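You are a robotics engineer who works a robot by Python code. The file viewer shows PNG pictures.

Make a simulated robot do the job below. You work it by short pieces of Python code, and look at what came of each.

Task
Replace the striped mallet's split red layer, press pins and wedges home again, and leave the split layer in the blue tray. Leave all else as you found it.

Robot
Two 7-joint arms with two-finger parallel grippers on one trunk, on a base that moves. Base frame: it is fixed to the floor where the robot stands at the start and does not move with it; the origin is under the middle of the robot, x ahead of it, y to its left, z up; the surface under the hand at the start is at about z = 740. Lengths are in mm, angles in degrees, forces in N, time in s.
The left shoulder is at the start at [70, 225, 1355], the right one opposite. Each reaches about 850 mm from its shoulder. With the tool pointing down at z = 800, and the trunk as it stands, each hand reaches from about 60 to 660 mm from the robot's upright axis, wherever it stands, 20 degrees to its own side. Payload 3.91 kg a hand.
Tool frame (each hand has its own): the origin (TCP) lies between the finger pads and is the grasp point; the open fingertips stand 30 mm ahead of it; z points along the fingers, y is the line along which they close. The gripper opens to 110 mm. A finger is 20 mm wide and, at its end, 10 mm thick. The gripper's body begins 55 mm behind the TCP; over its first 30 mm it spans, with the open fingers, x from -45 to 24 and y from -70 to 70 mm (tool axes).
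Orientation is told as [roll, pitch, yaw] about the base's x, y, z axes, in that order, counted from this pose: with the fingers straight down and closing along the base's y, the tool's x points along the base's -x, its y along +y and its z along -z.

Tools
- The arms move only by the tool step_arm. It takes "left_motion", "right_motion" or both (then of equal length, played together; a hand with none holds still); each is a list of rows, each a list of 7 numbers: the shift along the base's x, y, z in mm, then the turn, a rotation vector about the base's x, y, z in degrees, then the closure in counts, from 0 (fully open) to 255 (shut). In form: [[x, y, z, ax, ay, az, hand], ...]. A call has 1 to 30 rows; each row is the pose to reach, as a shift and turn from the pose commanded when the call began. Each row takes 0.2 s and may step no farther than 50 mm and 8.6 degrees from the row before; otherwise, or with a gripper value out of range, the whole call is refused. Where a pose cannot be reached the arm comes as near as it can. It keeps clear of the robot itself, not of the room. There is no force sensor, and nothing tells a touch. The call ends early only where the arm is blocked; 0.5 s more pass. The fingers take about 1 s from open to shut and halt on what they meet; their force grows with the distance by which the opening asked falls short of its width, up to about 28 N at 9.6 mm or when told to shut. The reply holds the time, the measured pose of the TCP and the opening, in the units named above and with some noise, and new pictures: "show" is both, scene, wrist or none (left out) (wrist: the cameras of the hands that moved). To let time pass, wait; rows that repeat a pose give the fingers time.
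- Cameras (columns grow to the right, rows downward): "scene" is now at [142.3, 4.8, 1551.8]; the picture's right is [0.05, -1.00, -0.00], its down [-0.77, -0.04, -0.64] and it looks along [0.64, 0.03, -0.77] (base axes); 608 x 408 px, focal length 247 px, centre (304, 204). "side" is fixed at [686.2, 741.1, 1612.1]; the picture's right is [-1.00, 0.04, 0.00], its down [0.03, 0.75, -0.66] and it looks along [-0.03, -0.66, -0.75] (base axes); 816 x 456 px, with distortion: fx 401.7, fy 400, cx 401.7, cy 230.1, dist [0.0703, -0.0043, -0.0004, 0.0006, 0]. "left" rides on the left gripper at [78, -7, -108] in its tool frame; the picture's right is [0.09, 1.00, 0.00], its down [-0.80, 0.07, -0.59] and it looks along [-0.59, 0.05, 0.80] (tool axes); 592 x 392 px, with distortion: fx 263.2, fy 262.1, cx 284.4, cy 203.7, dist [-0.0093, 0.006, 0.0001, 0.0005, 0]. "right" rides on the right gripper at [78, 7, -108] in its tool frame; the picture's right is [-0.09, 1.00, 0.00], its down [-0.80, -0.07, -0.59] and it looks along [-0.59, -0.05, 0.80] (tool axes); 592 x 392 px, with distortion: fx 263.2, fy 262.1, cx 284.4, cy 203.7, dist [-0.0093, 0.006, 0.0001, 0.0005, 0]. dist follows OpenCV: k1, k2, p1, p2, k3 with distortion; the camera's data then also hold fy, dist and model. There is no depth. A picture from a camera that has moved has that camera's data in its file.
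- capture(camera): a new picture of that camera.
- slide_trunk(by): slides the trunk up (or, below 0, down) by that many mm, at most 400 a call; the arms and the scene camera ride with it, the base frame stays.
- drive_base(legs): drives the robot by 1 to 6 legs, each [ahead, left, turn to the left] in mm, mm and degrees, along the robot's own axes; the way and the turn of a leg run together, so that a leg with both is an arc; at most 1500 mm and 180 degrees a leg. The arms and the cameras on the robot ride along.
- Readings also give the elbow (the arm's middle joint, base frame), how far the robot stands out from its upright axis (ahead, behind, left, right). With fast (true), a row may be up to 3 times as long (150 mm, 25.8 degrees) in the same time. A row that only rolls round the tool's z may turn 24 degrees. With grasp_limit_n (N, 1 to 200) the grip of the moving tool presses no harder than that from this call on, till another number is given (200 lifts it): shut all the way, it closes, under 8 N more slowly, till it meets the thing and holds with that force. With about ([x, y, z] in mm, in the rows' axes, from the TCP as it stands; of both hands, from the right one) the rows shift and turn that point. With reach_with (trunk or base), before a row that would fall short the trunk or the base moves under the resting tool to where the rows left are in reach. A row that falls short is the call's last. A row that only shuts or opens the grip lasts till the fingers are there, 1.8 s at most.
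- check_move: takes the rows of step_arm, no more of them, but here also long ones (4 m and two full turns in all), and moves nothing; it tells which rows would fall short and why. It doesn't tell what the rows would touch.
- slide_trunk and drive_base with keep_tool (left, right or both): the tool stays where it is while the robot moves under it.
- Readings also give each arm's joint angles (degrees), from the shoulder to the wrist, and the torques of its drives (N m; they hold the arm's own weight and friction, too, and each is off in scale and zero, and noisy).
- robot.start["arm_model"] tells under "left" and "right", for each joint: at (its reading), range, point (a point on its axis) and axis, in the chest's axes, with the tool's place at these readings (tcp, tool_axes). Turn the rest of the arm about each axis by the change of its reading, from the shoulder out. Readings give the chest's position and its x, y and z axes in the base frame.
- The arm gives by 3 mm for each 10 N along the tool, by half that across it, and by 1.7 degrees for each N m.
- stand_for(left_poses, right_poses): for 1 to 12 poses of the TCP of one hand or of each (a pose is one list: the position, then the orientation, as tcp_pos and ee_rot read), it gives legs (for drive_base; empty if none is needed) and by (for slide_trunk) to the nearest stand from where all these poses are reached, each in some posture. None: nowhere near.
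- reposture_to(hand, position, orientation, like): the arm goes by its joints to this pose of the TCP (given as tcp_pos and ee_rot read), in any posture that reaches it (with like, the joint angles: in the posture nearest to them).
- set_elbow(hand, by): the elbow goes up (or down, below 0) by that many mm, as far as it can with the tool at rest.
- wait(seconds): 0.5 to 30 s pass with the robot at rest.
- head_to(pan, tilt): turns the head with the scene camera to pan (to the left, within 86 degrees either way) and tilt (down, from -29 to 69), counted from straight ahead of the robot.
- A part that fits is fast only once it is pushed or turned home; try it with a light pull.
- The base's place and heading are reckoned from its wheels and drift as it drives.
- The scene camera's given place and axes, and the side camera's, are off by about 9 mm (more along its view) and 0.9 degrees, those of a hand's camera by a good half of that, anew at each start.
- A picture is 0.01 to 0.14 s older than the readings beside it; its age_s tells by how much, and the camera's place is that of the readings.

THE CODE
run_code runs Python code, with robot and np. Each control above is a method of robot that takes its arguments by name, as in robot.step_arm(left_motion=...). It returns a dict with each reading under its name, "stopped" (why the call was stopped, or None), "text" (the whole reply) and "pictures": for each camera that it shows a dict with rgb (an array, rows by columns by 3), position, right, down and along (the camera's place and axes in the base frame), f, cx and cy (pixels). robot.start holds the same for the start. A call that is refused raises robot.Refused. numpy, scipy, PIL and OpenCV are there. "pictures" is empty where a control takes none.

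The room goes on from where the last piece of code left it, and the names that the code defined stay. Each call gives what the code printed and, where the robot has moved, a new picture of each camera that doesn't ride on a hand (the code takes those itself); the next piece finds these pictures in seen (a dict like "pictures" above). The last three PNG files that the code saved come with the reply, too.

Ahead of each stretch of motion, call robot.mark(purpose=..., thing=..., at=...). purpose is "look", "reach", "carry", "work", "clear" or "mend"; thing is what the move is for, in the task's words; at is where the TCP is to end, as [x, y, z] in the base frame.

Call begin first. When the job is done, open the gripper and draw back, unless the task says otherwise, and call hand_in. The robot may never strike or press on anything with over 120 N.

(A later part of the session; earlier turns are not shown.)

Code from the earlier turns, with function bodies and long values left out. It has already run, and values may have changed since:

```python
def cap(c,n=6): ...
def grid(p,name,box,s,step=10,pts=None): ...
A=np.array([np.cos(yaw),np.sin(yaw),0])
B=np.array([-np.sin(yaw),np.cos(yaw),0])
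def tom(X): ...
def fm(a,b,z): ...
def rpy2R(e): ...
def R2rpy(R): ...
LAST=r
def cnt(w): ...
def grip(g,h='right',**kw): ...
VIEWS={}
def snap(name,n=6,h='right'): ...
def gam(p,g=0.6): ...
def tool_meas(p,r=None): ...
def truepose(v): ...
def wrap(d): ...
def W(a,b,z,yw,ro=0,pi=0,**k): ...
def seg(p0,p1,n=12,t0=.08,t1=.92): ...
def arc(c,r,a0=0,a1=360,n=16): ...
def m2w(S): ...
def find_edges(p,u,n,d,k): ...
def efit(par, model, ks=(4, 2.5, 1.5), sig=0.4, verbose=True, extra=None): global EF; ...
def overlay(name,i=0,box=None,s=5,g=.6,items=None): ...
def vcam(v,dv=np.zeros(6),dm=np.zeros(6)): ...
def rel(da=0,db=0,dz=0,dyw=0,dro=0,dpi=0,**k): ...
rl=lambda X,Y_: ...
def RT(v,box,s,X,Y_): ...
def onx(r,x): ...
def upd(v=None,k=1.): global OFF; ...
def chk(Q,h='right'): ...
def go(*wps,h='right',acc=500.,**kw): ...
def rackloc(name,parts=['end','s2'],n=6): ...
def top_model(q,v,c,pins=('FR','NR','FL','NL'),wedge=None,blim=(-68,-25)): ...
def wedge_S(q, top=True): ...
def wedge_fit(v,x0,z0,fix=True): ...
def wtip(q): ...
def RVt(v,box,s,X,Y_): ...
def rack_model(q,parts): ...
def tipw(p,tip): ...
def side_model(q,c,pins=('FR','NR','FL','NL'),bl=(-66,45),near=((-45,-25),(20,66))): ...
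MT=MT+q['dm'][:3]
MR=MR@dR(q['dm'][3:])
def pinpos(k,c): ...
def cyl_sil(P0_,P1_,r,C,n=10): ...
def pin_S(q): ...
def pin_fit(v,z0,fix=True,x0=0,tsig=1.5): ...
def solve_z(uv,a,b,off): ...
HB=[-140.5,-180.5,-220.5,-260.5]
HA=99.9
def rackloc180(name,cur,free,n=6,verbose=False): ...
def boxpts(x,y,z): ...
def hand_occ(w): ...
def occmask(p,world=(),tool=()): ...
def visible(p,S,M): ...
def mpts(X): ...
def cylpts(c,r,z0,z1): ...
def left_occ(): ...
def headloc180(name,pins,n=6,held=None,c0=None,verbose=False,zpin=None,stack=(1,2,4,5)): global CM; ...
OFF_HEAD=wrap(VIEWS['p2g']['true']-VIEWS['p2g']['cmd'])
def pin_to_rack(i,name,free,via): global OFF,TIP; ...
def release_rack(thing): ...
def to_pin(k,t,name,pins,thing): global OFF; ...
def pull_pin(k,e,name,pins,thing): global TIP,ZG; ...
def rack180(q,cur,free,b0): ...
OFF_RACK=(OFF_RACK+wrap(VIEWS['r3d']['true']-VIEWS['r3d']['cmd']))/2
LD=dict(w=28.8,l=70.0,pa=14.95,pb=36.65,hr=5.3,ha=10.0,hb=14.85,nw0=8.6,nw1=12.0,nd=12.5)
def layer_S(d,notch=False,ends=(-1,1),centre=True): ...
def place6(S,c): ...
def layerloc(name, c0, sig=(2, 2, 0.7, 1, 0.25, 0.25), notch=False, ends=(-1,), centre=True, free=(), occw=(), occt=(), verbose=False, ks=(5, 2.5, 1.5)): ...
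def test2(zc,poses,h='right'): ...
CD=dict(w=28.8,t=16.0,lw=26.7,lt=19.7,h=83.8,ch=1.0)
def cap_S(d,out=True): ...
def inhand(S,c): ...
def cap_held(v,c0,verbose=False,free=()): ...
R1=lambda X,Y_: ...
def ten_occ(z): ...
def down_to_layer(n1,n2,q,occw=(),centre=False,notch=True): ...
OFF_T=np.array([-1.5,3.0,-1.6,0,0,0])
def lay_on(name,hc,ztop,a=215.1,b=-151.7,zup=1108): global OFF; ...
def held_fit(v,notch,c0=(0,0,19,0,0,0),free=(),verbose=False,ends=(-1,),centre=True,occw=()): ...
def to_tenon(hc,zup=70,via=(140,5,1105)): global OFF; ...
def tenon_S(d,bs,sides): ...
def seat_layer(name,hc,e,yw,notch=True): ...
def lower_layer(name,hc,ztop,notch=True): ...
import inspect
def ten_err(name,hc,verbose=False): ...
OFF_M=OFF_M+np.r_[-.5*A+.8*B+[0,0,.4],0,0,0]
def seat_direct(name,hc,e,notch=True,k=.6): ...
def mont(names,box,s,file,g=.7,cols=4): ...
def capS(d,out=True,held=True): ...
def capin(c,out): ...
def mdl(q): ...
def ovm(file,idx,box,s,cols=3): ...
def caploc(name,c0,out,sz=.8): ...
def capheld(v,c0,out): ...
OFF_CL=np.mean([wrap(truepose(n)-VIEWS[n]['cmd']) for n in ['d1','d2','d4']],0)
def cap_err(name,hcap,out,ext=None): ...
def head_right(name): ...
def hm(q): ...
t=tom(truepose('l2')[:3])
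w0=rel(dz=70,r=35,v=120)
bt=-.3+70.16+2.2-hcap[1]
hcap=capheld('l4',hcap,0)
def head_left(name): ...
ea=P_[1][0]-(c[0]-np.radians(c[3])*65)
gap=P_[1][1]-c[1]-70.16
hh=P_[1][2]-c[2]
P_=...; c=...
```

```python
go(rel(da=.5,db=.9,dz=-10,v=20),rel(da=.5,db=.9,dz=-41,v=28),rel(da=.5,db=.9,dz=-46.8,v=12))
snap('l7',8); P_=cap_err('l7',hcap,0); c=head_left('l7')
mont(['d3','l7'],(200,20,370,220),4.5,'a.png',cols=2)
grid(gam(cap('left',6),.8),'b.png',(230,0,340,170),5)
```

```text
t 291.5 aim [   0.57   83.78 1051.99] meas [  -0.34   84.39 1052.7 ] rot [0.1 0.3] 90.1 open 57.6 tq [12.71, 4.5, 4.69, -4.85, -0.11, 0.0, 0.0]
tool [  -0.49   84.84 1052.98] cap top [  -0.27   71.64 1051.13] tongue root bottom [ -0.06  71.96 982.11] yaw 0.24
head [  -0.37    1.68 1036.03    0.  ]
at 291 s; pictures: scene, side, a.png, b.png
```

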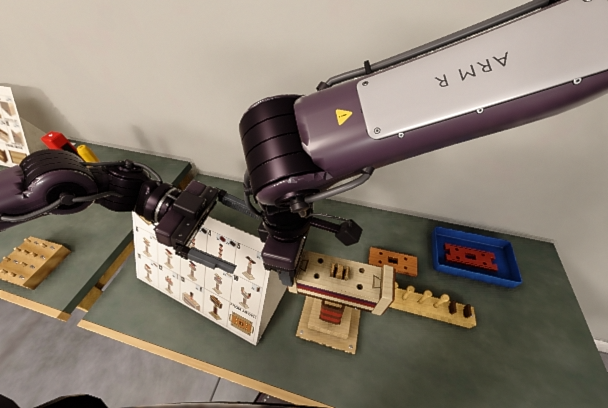

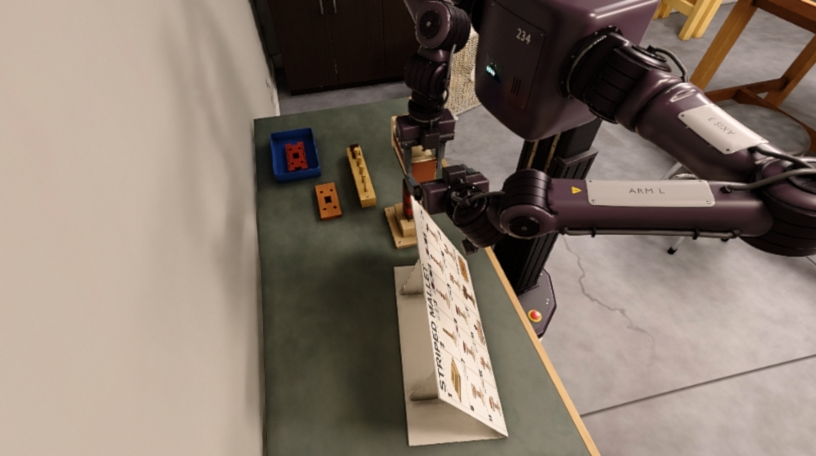

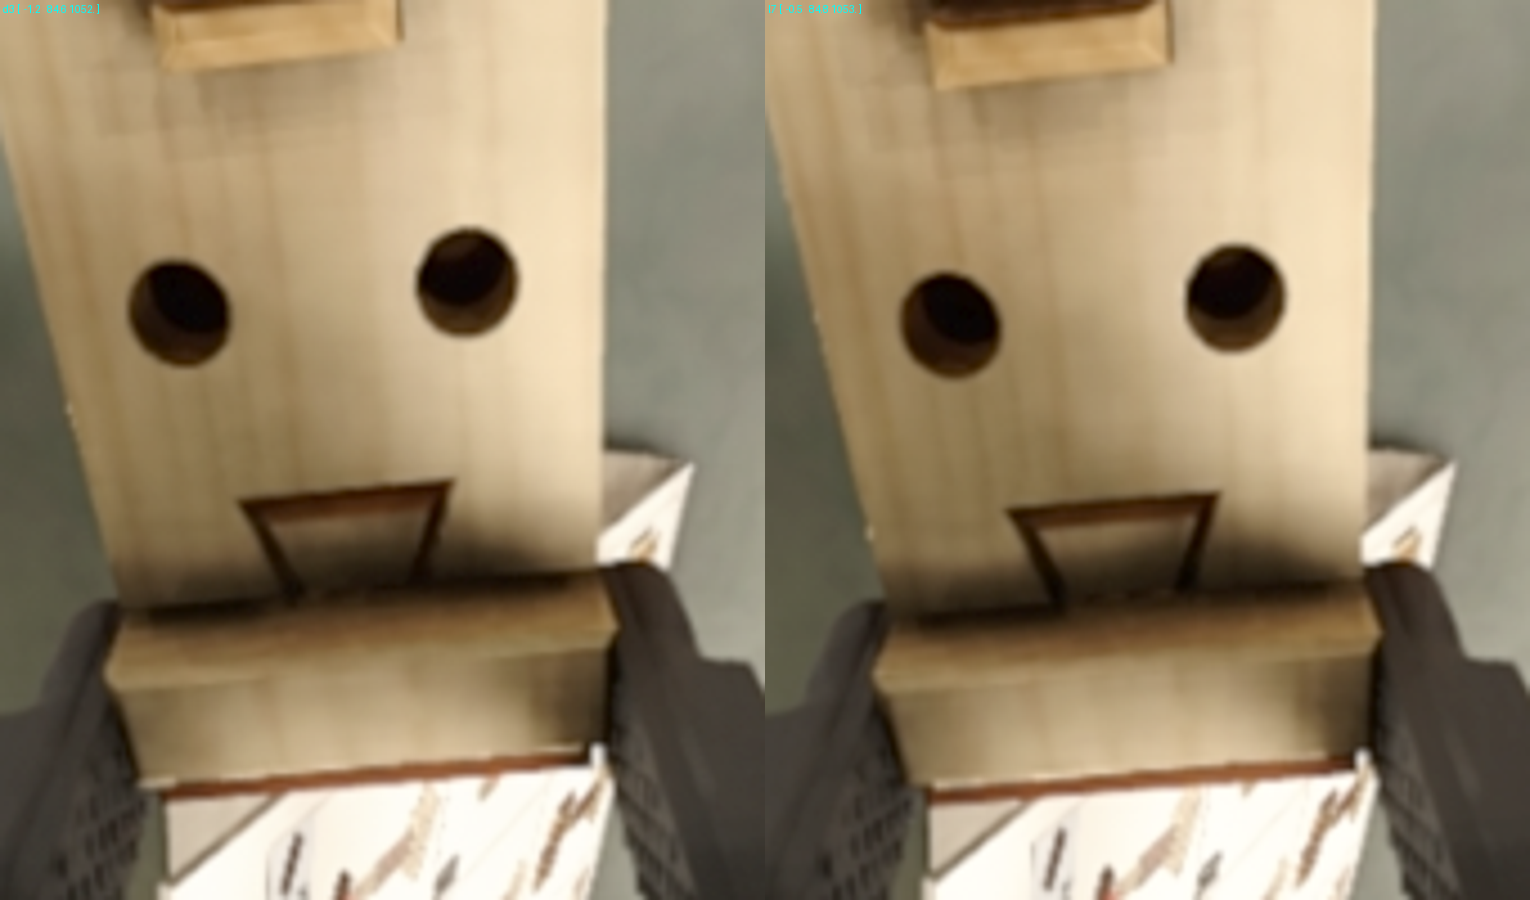

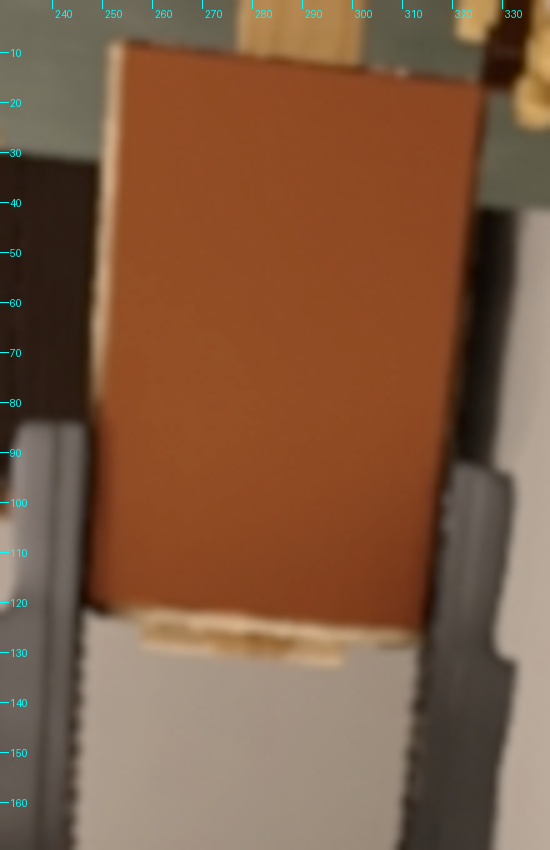

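```python
robot.mark(purpose='clear',thing='left end cap',at=list(fm(0,84,1104)))
grip(cnt(76)); snap('l8',8); c=head_left('l8'); print(tom(truepose('l8')[:3]))
mont(['d2','l8'],(200,20,370,220),4.5,'a.png',cols=2)
grid(gam(cap('left',6),.8),'b.png',(230,0,340,170),5)
for n in ['d2','l8']:
    c=head_left(n)
    S=np.vstack([seg((-27,-CD['lt'],-2),(27,-CD['lt'],-2),10),seg((-27,-CD['t']+1,0),(27,-CD['t']+1,0),10)]+[seg((s_*28.8,-14,-1),(s_*28.8,-2,-1),6) for s_ in(1,-1)])
    qq=efit(dict(c=([0,71,1049.7,0,0,0],[1,1.5,1,1,.01,.01])),lambda q:[(*vcam(n),m2w(place6(S,capin(q['c'],0))))],ks=(3,2,1.5),verbose=False); print(n,qq['c'][:3]-c[:3])
```

```text
t 292.2 aim [   0.57   83.78 1051.99] meas [   0.44   83.72 1050.5 ] rot [0.2 0.4] 90.2 open 75.9 tq [12.53, 5.47, 5.78, -4.64, -0.03, -0.08, 0.04]
head [  -0.6    -0.76 1035.92   -0.07]
[   0.27   83.5  1050.85]
head [  -0.3    -0.01 1036.5    -0.15]
d2 [ 0.47 71.13 13.85]
head [  -0.6    -0.76 1035.92   -0.07]
l8 [ 0.08 71.97 12.88]
at 292 s; pictures: scene, side, a.png, b.png
```

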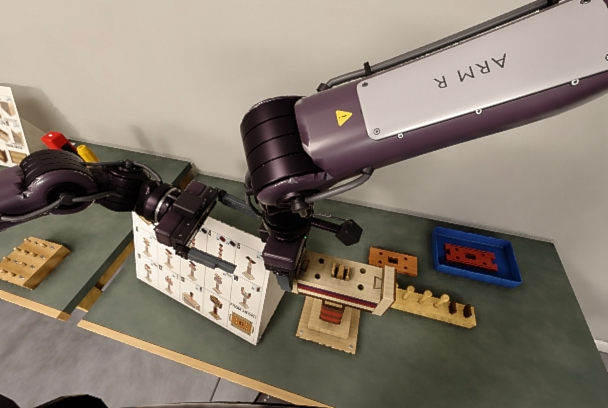

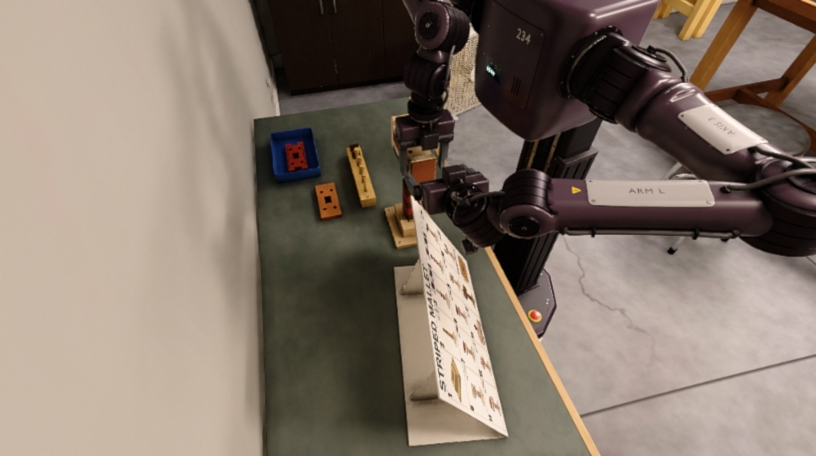

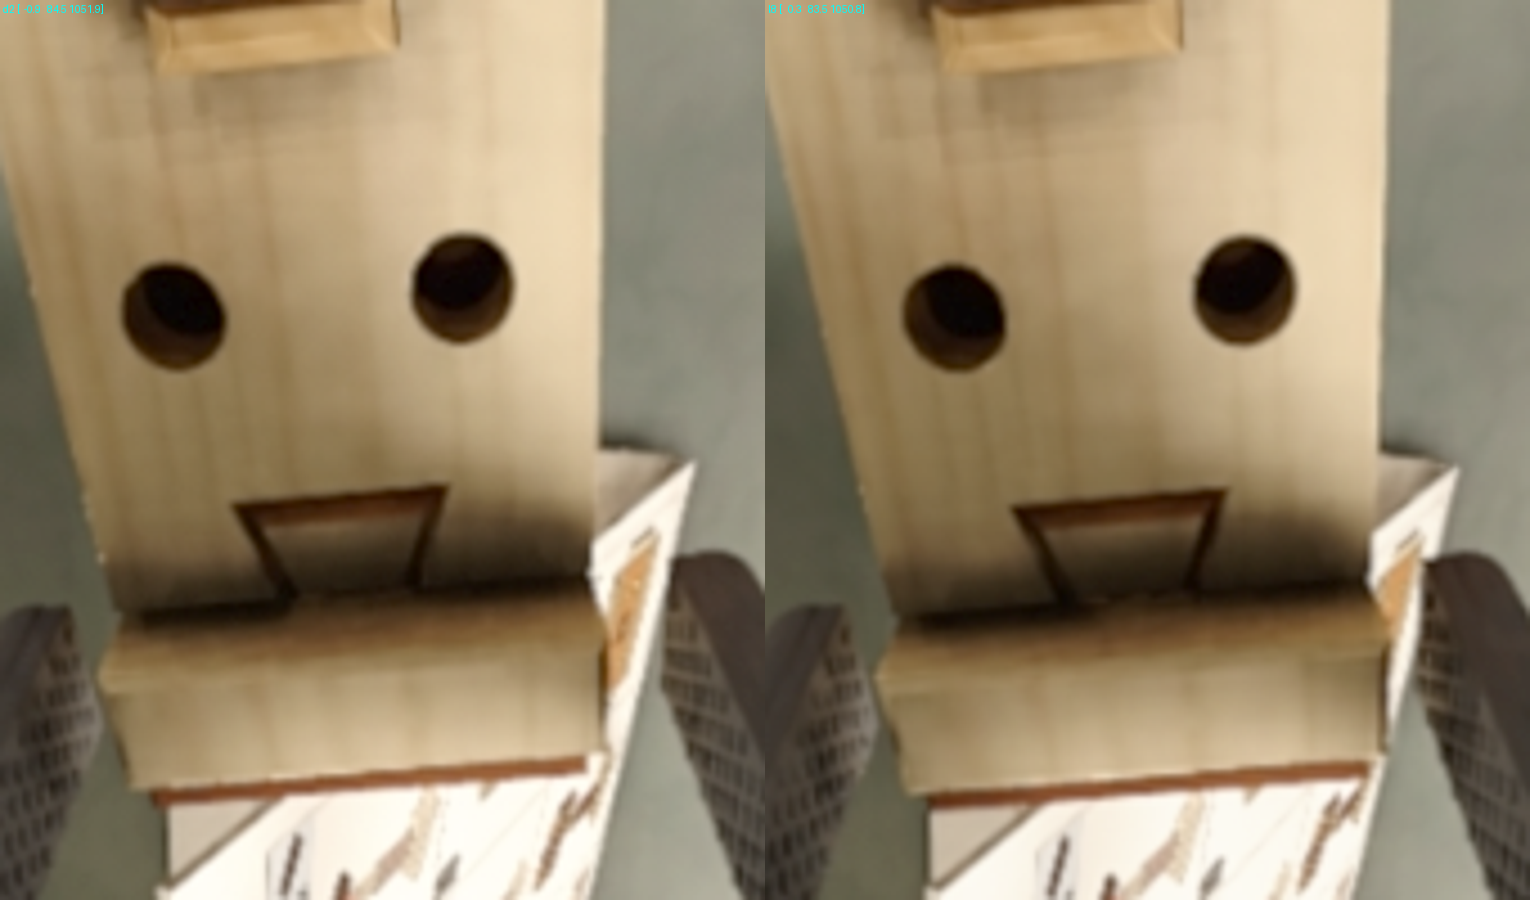

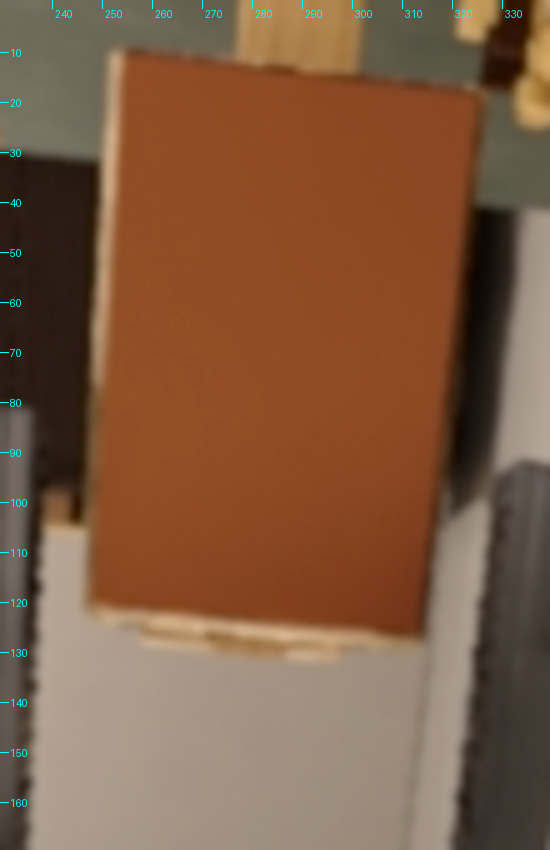

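```python
robot.mark(purpose='reach',thing='orange top layer',at=list(fm(215.5,-151.5,771)))
w0=rel(dz=52,r=15,v=120); OFF=OFF_T.copy()
go(w0,W(150,20,1100,90,r=80),W(215.2,-151.7,860,90,r=45),W(215.2,-151.7,791,90,v=100))
snap('m1',6); q=layerloc('m1',[215.6,-151.3,752.2,0],notch=False); overlay('a.png',0,None,4)
```

```text
t 296.4 aim [ 215.2 -151.7  791. ] meas [ 214.89 -152.48  789.4 ] rot [-0.1  0.2] 90.2 open 75.9 tq [17.47, 1.51, 5.83, -0.95, 0.01, -0.08, 0.11]
layer [ 214.84 -151.2   751.67   -0.03   -0.23   -0.15] tool [ 215.1  -152.58  789.37] [-0.05  0.12 90.18]
a.png (198, 9, 345, 235) 4
at 296 s; pictures: scene, side, a.png
```

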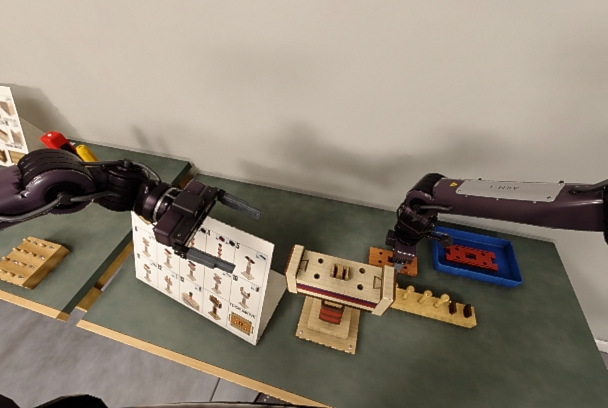

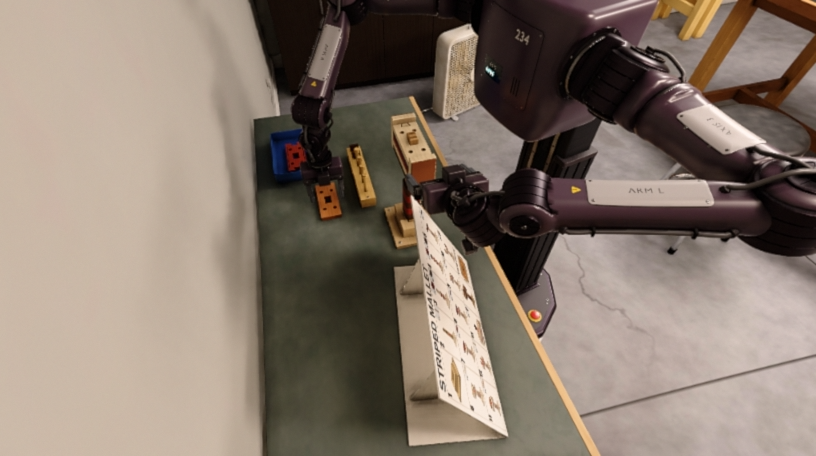

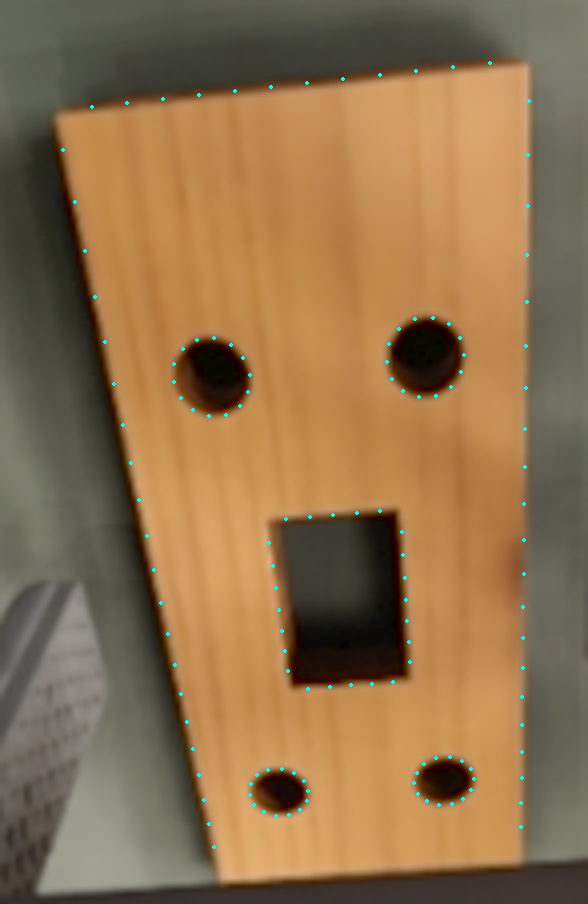

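```python
q['c'][2]+=.4
q,d=down_to_layer('m1','m2',q,centre=True,notch=False)
assert abs(d[0])<2.5 and abs(d[1])<2.5 and 17.3<d[2]<21.5
grip(255)
snap('m3',6); hc=held_fit('m3',False,(0,-d[1],d[2],0,0,0))['c']
assert 56<LAST['right_opening']<58.5
robot.mark(purpose='carry',thing='orange top layer (onto the tenon)',at=list(fm(0,0,1069)))
OFF_M=OFF_M-np.r_[-.5*A+.8*B+[0,0,0],0,0,0]*.7
TEN=np.array([.05,-.3,1051.4,0.0])
to_tenon(hc,via=(150,-40,1112))
snap('m4',8); hc=held_fit('m4',False,hc,centre=False)['c']
e,yw=ten_err('m4',hc); overlay('a.png',0,(240,130,320,210),8)
grid(gam(cap('left',6),.8),'b.png',(230,80,340,190),7)
```

```text
t 298.1 aim [ 214.99 -150.59  772.6 ] meas [ 216.35 -150.45  771.3 ] rot [-0.1  0.2] 90.2 open 75.9 tq [18.77, 1.97, 5.84, -1.64, -0.19, -0.05, 0.12]
layer [ 214.69 -151.29  751.86   -0.02   -0.2    -0.36] tool [ 215.8  -150.49  771.36] [-0.06  0.13 90.2 ]
tool-layer [ 1.11  0.8  19.51]
t 299.4 aim [ 214.99 -150.59  772.6 ] meas [ 216.55 -151.92  771.5 ] rot [0.  0.3] 90.2 open 57.2 tq [17.34, 0.67, 5.08, -1.94, -0.14, 0.0, 0.1]
in hand [ 0.1  -0.83 20.41 -0.25  0.22 -0.53]
t 303.5 aim [  -0.05    0.53 1091.81] meas [   0.62    1.55 1093.1 ] rot [0.2 0.3] 90.2 open 57.2 tq [11.58, 1.98, 5.37, -5.45, -0.22, 0.19, 0.03]
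in hand [ 0.07 -0.99 20.16 -0.25  0.22 -0.53]
tenon [   0.06    0.49 1051.28] hole [   0.54    0.21 1058.29] err [ 0.48 -0.28  7.01] layer yaw -0.06 tilt [0.22 0.29]
a.png (240, 130, 320, 210) 8
at 303 s; pictures: scene, side, a.png, b.png
```

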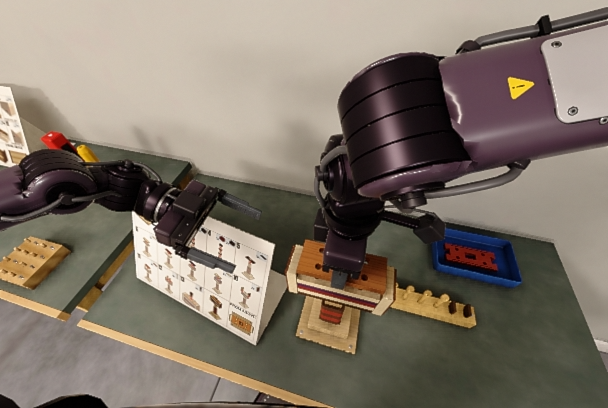

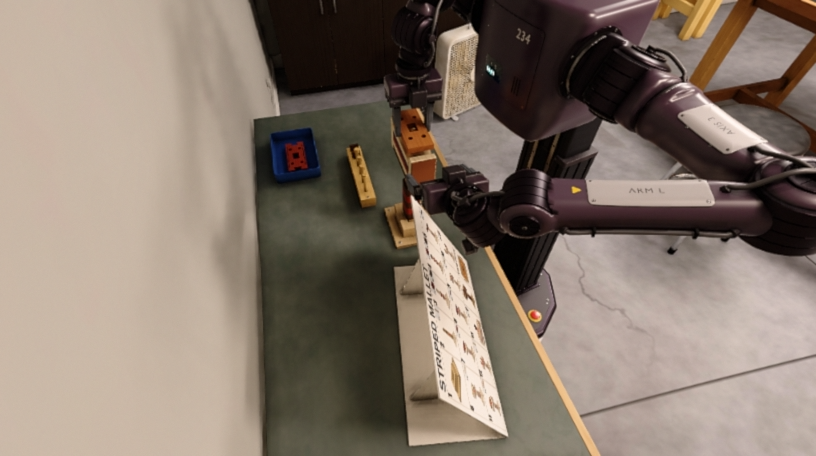

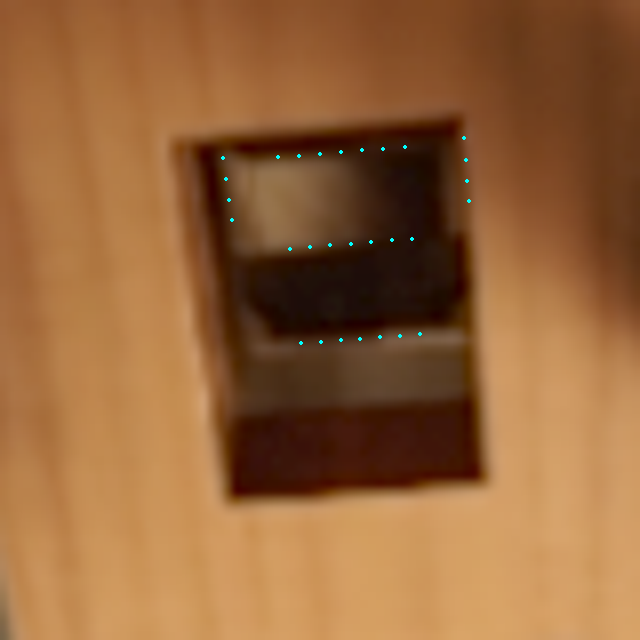

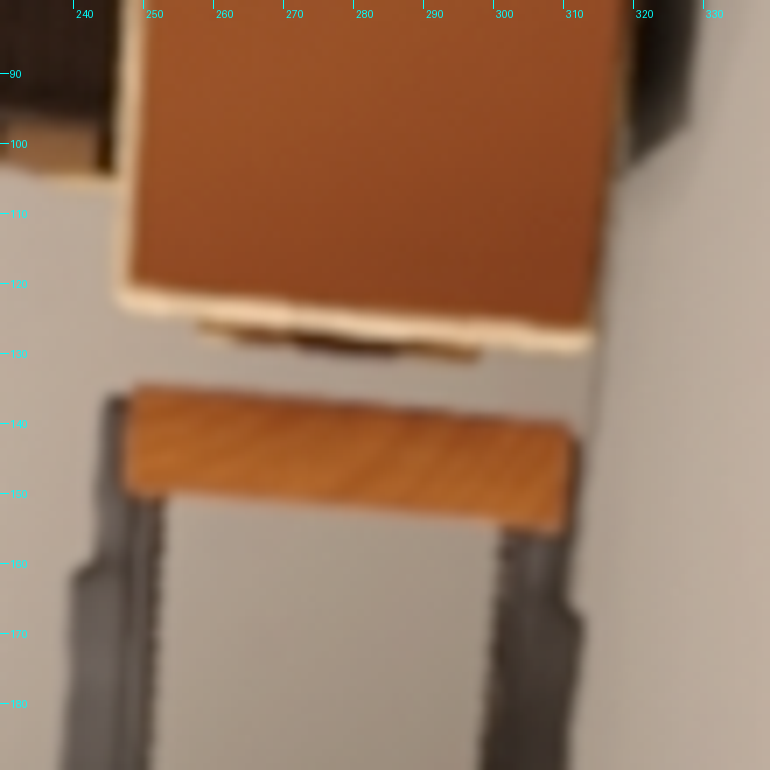

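```python
ok=seat_direct('m5',hc,e,notch=False); print(ok)
if ok: lower_layer('m5',hc,1035.6,notch=False)
grid(gam(cap('right',6),.7),'a.png',(160,0,380,240),4)
```

```text
t 304.7 aim [  -0.34    0.69 1076.8 ] meas [   0.68   -0.1  1077.2 ] rot [0.2 0.3] 90.2 open 57.2 tq [12.46, 1.58, 5.48, -5.56, -0.08, 0.04, 0.13]
in hand [ 0.08 -0.94 20.24 -0.27  0.22 -0.5 ]
underside z 1042.2402673673923
True
t 306.2 aim [  -0.34    0.69 1068.58] meas [   0.91    0.98 1070.  ] rot [-0.1  0.1] 90.2 open 57.2 tq [11.07, 2.2, 4.15, -4.05, -0.21, -0.04, -0.01]
in hand [ 0.09 -0.92 20.22 -0.29  0.14 -0.56]
underside z 1035.7333719442042 wanted 1035.6 yaw -0.0885109901274968
at 306 s; pictures: scene, side, b.png, a.png
```

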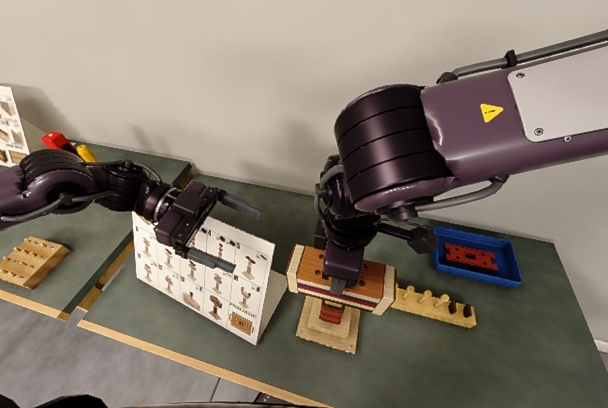

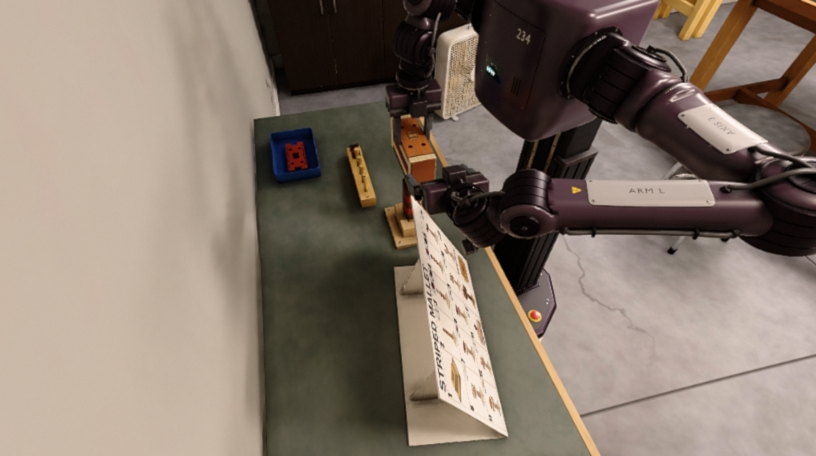

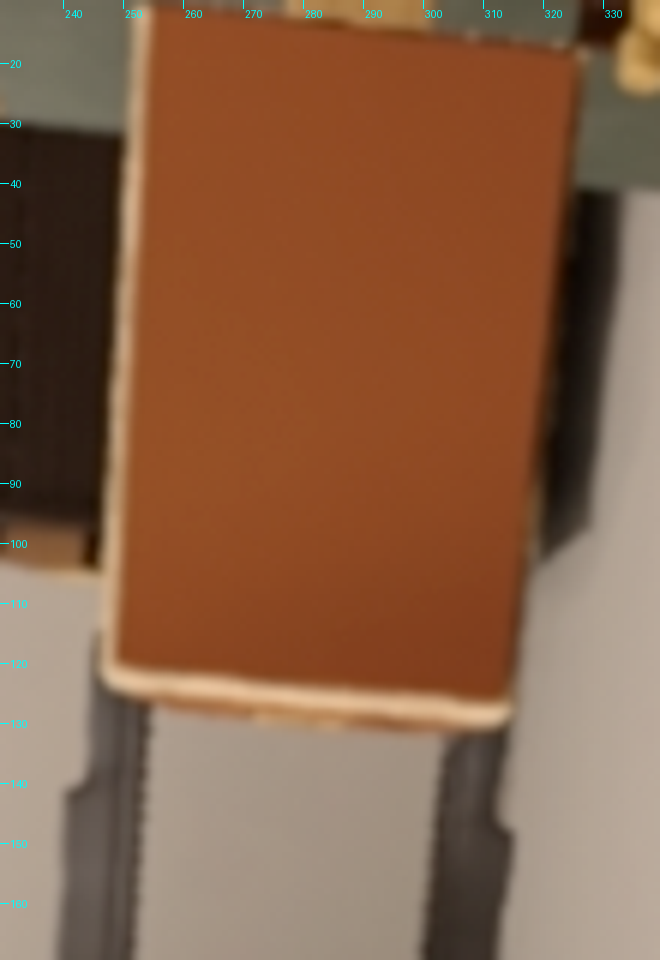

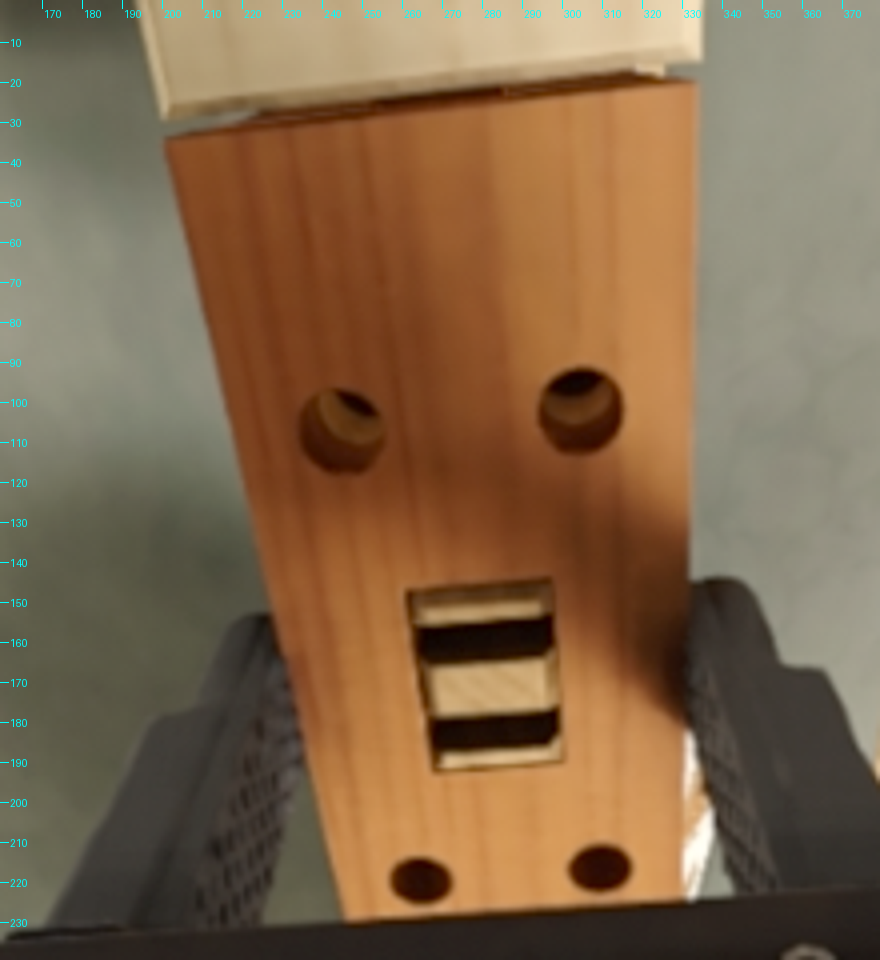

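```python
mont(['p1a','p1g','p1u','p1o','r1d','r1e','r4d','p4a'],(190,70,380,240),2.5,'a.png')
print(HA,HB,OFF_RACK,OFF_HEAD)
for n in ['p1g','p2g','p3g','p4g','p1o','p2o','p3o','p4o','r1d','r1e','r2d','r3d','r4d']:
    print(n,tom(truepose(n)[:3]),wrap(truepose(n)-VIEWS[n]['cmd']),VIEWS[n]['r']['right_opening'],VIEWS[n]['r']['right_joint torques'])
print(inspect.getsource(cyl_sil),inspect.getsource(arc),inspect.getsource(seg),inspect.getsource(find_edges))
```

```text
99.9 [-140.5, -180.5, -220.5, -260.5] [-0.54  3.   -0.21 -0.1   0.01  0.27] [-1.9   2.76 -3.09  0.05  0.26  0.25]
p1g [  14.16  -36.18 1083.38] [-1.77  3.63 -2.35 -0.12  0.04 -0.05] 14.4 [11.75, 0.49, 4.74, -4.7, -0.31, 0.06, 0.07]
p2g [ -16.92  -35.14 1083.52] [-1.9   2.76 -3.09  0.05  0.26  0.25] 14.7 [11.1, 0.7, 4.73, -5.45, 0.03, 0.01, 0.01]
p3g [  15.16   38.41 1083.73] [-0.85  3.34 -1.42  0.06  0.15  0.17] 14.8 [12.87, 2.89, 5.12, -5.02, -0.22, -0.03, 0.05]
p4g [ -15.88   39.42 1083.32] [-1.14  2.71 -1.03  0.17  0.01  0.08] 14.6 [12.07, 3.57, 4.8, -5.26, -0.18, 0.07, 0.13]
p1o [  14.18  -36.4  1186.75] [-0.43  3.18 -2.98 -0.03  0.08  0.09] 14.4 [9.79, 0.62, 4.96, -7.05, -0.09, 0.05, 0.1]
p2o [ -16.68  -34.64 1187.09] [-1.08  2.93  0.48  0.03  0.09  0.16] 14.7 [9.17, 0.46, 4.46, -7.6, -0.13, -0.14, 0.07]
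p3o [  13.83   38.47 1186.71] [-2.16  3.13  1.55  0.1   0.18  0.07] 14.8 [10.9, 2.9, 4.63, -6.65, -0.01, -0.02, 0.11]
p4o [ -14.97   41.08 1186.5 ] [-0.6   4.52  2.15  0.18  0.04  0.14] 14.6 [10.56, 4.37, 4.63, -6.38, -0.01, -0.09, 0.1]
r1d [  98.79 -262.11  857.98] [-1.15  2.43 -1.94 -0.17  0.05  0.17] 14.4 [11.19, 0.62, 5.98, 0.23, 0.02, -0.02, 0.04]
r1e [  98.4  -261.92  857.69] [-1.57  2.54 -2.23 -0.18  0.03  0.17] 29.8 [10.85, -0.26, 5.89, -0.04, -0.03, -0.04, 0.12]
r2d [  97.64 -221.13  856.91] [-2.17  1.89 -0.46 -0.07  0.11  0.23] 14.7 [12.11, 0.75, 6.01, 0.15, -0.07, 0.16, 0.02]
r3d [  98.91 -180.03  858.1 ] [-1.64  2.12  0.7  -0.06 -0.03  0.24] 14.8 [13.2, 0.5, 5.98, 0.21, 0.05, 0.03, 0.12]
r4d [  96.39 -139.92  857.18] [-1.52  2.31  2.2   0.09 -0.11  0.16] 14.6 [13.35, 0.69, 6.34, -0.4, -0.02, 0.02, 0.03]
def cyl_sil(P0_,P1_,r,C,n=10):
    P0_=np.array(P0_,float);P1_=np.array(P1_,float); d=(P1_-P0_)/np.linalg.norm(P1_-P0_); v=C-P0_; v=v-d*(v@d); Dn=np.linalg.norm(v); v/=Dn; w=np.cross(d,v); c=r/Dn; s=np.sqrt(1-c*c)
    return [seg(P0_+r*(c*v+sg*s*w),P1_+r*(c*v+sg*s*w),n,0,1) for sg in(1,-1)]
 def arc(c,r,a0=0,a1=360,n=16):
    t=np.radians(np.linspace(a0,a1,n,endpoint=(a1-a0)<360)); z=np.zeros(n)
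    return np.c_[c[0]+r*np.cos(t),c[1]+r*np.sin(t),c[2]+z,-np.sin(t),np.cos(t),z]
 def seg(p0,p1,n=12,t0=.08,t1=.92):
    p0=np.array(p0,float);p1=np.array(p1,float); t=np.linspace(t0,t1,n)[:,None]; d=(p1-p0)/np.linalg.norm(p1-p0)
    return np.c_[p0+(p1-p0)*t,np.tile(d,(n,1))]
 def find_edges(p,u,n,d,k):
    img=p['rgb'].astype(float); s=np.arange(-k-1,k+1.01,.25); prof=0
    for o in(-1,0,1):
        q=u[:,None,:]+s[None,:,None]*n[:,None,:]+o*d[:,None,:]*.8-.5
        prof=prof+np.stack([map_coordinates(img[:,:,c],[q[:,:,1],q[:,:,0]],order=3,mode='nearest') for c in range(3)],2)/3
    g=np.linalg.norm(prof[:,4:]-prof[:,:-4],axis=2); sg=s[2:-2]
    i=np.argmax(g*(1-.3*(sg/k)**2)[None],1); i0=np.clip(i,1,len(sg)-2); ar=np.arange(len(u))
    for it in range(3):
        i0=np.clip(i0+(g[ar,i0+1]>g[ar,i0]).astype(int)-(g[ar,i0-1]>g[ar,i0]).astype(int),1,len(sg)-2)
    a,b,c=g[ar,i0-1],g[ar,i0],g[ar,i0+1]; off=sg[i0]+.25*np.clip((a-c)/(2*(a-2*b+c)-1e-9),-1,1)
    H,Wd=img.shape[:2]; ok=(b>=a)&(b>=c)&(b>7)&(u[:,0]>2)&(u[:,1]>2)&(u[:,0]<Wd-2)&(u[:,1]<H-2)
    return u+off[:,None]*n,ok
at 306 s; pictures: a.png
```

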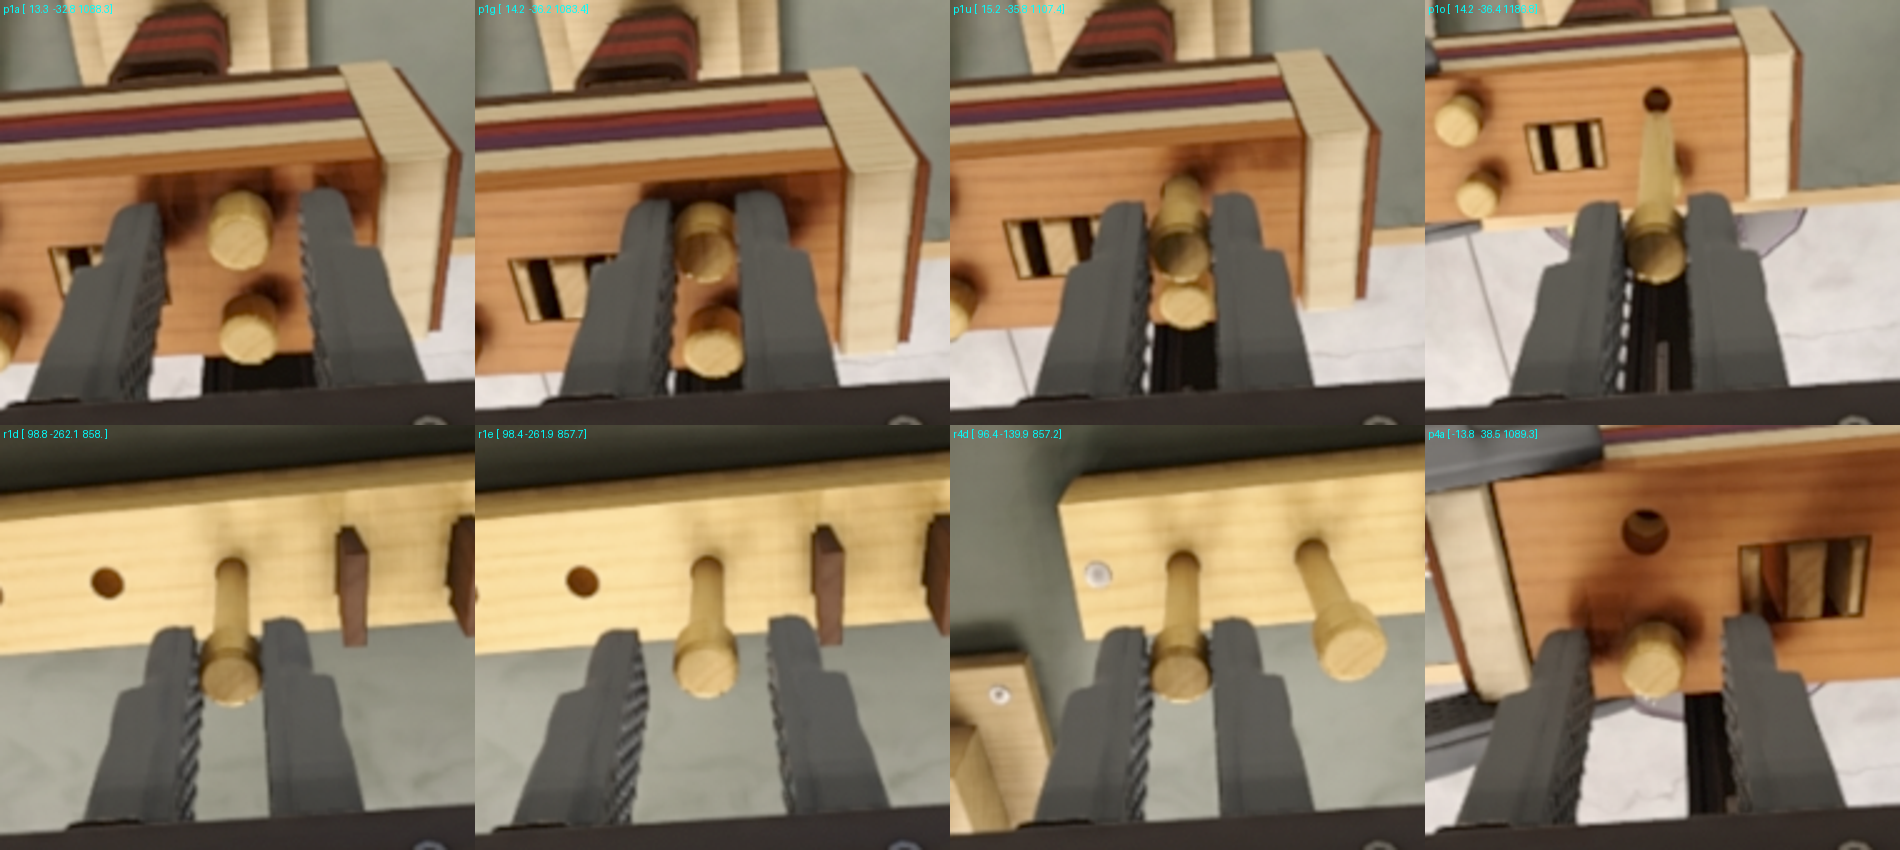

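```python
def stand_pin_S(i,top,Cm):
    # pin standing in rack hole i, head top centre 'top' (mallet frame), camera centre Cm
    base=np.array([HA,HB[i],757.]); top=np.array(top,float); d=(top-base)/np.linalg.norm(top-base)
    ang=np.degrees(np.arctan2(*(top-Cm)[[1,0]]))
    return np.vstack([arc(top-d*.8,7.96,ang-60,ang+60,10)]+cyl_sil(top-d*2,top-d*9.5,7.96,Cm,3)+cyl_sil(top-d*30,top-d*58,4.9,Cm,6))
def vc(n):
    p=VIEWS[n]
    if 'true' in p:
        t=p['true']; Rt=rpy2R(t[3:]); return p,Rt@MR,t[:3]+Rt@MT
    return vcam(n)
obs=[('r1e',3),('r2a',3),('r2d',3),('r3a',3),('r3a',2),('r3d',2),('r3d',3),('r4a',1),('r4d',1),('r4a',2),('r4d',2),('r4b',1)]
par=dict(z=(833.,3),**{f'p{i}':([HA,HB[i]],1.5) for i in(1,2,3)})
viss={}
for n,i in obs:
    p,R,C=vc(n); viss[n,i]=visible(p,m2w(stand_pin_S(i,[HA,HB[i],833],tom(C))),occmask(p))
q=efit(par,lambda q:[(*vc(n),m2w(stand_pin_S(i,np.r_[q[f'p{i}'],q['z']],tom(vc(n)[2]))[viss[n,i]])) for n,i in obs],ks=(4,2.5,1.5))
import io,contextlib
with contextlib.redirect_stdout(io.StringIO()): ovm('a.png',[0,2,5,6,7,8],(230,80,450,200),2.8)
```

```text
z 832.91 +- 0.17
  p1 [  98.89 -180.52] +- [0.12 0.08]
  p2 [  98.36 -221.51] +- [0.11 0.08]
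  p3 [  99.1  -261.45] +- [0.1  0.07]
  n [(28, 28), (28, 28), (28, 28), (28, 28), (28, 28), (28, 28), (28, 28), (28, 28), (27, 28), (28, 28), (27, 28), (28, 28)] med px [0.3, 0.18, 0.2, 0.22, 0.21, 0.14, 0.12, 0.17, 0.25, 0.14, 0.24, 0.25]
at 306 s; pictures: t.png, a.png
```

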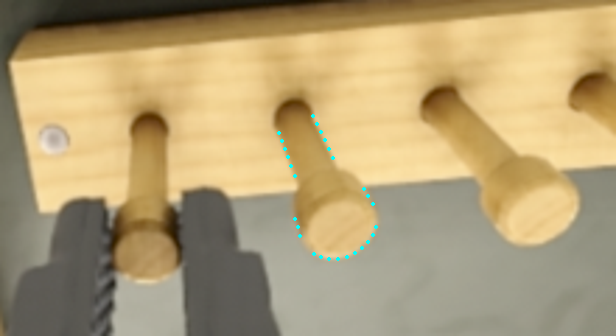

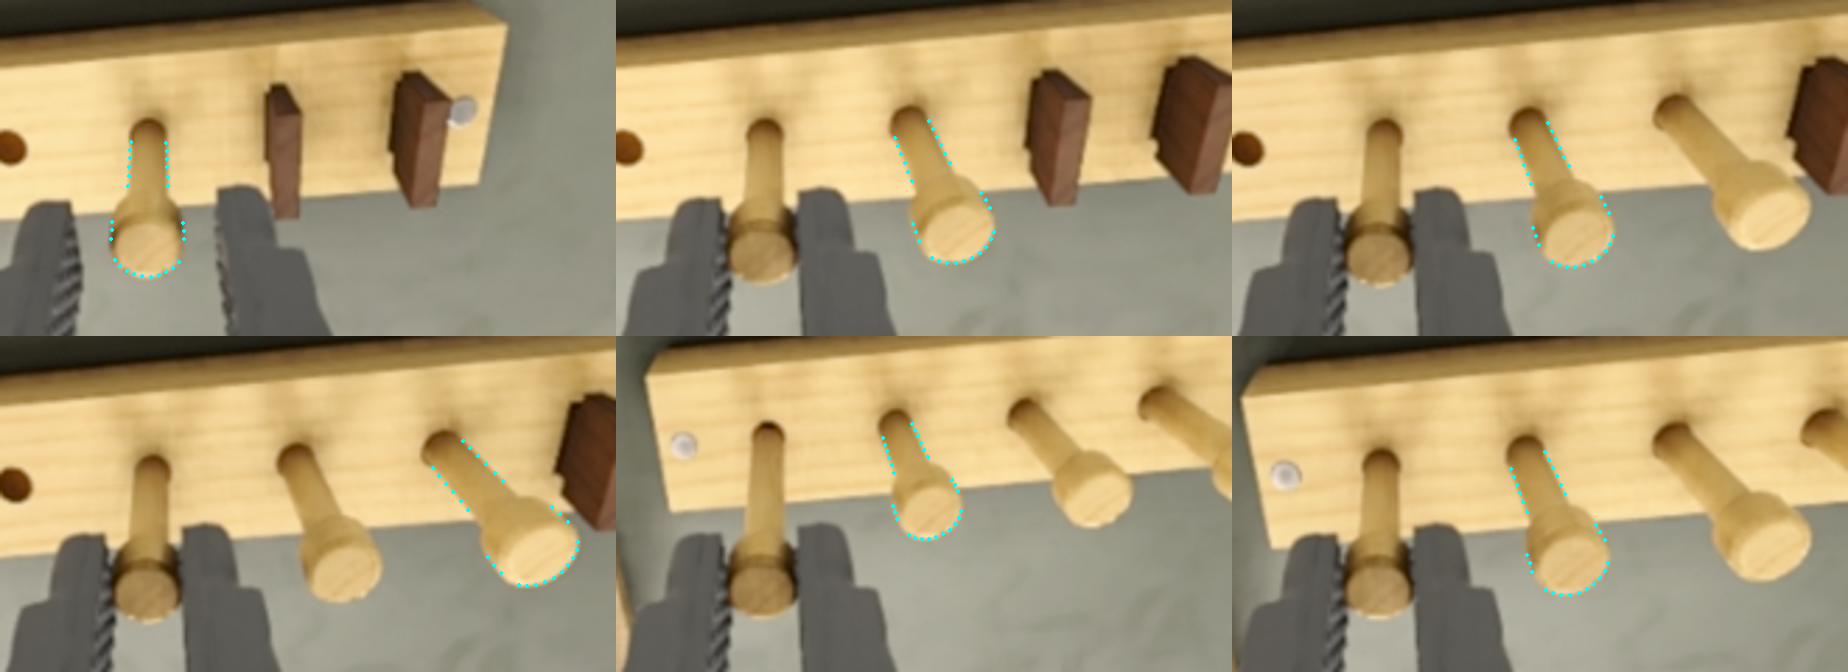

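```python
robot.mark(purpose='clear',thing='orange top layer',at=list(fm(0,0,1105)))
grip(cnt(74))
snap('m6',8); q=layerloc('m6',[0,-.3,1049.7,0],notch=False,centre=False); CM=np.r_[q['c'][:2],0,q['c'][3]]
PT={0:np.array([99.,-140.5]),1:np.array([98.9,-180.5]),2:np.array([98.4,-221.5]),3:np.array([99.1,-261.4])}
def rackpin(name,i,others,free):
    p=snap(name,8); T,Rt=tool_meas(p); b0=tom(T)[1]
    Sr=rack180({},None,free,b0); Sr=Sr[(Sr[:,0]>90)]
    Sr=np.vstack([Sr]+[arc((HA,HB[j],770.),5.3,-55,55,7) for j in [i]+others])
    C=vcam(name)[2]; M=occmask(p); vis=visible(p,m2w(stand_pin_S(i,np.r_[PT[i],832.9],tom(C))),M); Sr=Sr[visible(p,m2w(Sr),M)]
    q=efit(dict(d=([0,0,0],[.7,.7,.35]),p=(PT[i],1.2)),lambda q:[(*vcam(name,np.r_[q['d'],0,0,0]),m2w(np.vstack([Sr,stand_pin_S(i,np.r_[q['p'],832.9],tom(C))[vis]])))],ks=(3,2,1.5),verbose=False)
    t=tom(T+q['d']); e=np.r_[q['p'],821.3]-t; print('tool',t,'d',q['d'],'pin',q['p'],'e',e,R2rpy(Rt)); return e
robot.mark(purpose='reach',thing='first pin',at=list(fm(99,-140.5,854.3)))
w0=rel(dz=36,r=12,v=110); OFF=OFF_RACK.copy()+np.r_[-1.0*A-.6*B+[0,0,1.],0,0,0]
go(w0,W(130,-90,1095,150,r=80,g=cnt(40)),W(99,-140.5,935,180,r=35,g=cnt(30)),W(99,-140.5,868,180,v=90))
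e=rackpin('s1a',0,[1,2],[]); overlay('a.png',0,(170,50,450,200),4)
```

```text
t 307.1 aim [  -0.34    0.69 1068.58] meas [   0.76    0.3  1069.1 ] rot [0.  0.2] 90.2 open 73.9 tq [12.06, 2.06, 5.03, -4.83, -0.11, 0.0, 0.03]
layer [   0.95    0.08 1049.64   -0.06    0.11   -0.09] tool [   0.8     0.56 1068.12] [ 0.04  0.19 90.21]
t 312.3 aim [  99.  -140.5  868. ] meas [  99.42 -138.67  864.5 ] rot [0.1 0.1] 179.9 open 30.2 tq [14.69, 1.0, 6.39, -0.46, -0.17, -0.09, 0.08]
tool [  99.22 -139.47  864.76] d [0.54 0.09 0.54] pin [  99.26 -140.55] e [  0.04  -1.08 -43.46] [   0.14    0.04 -168.02]
a.png (170, 50, 450, 200) 4
at 312 s; pictures: scene, side, a.png
```

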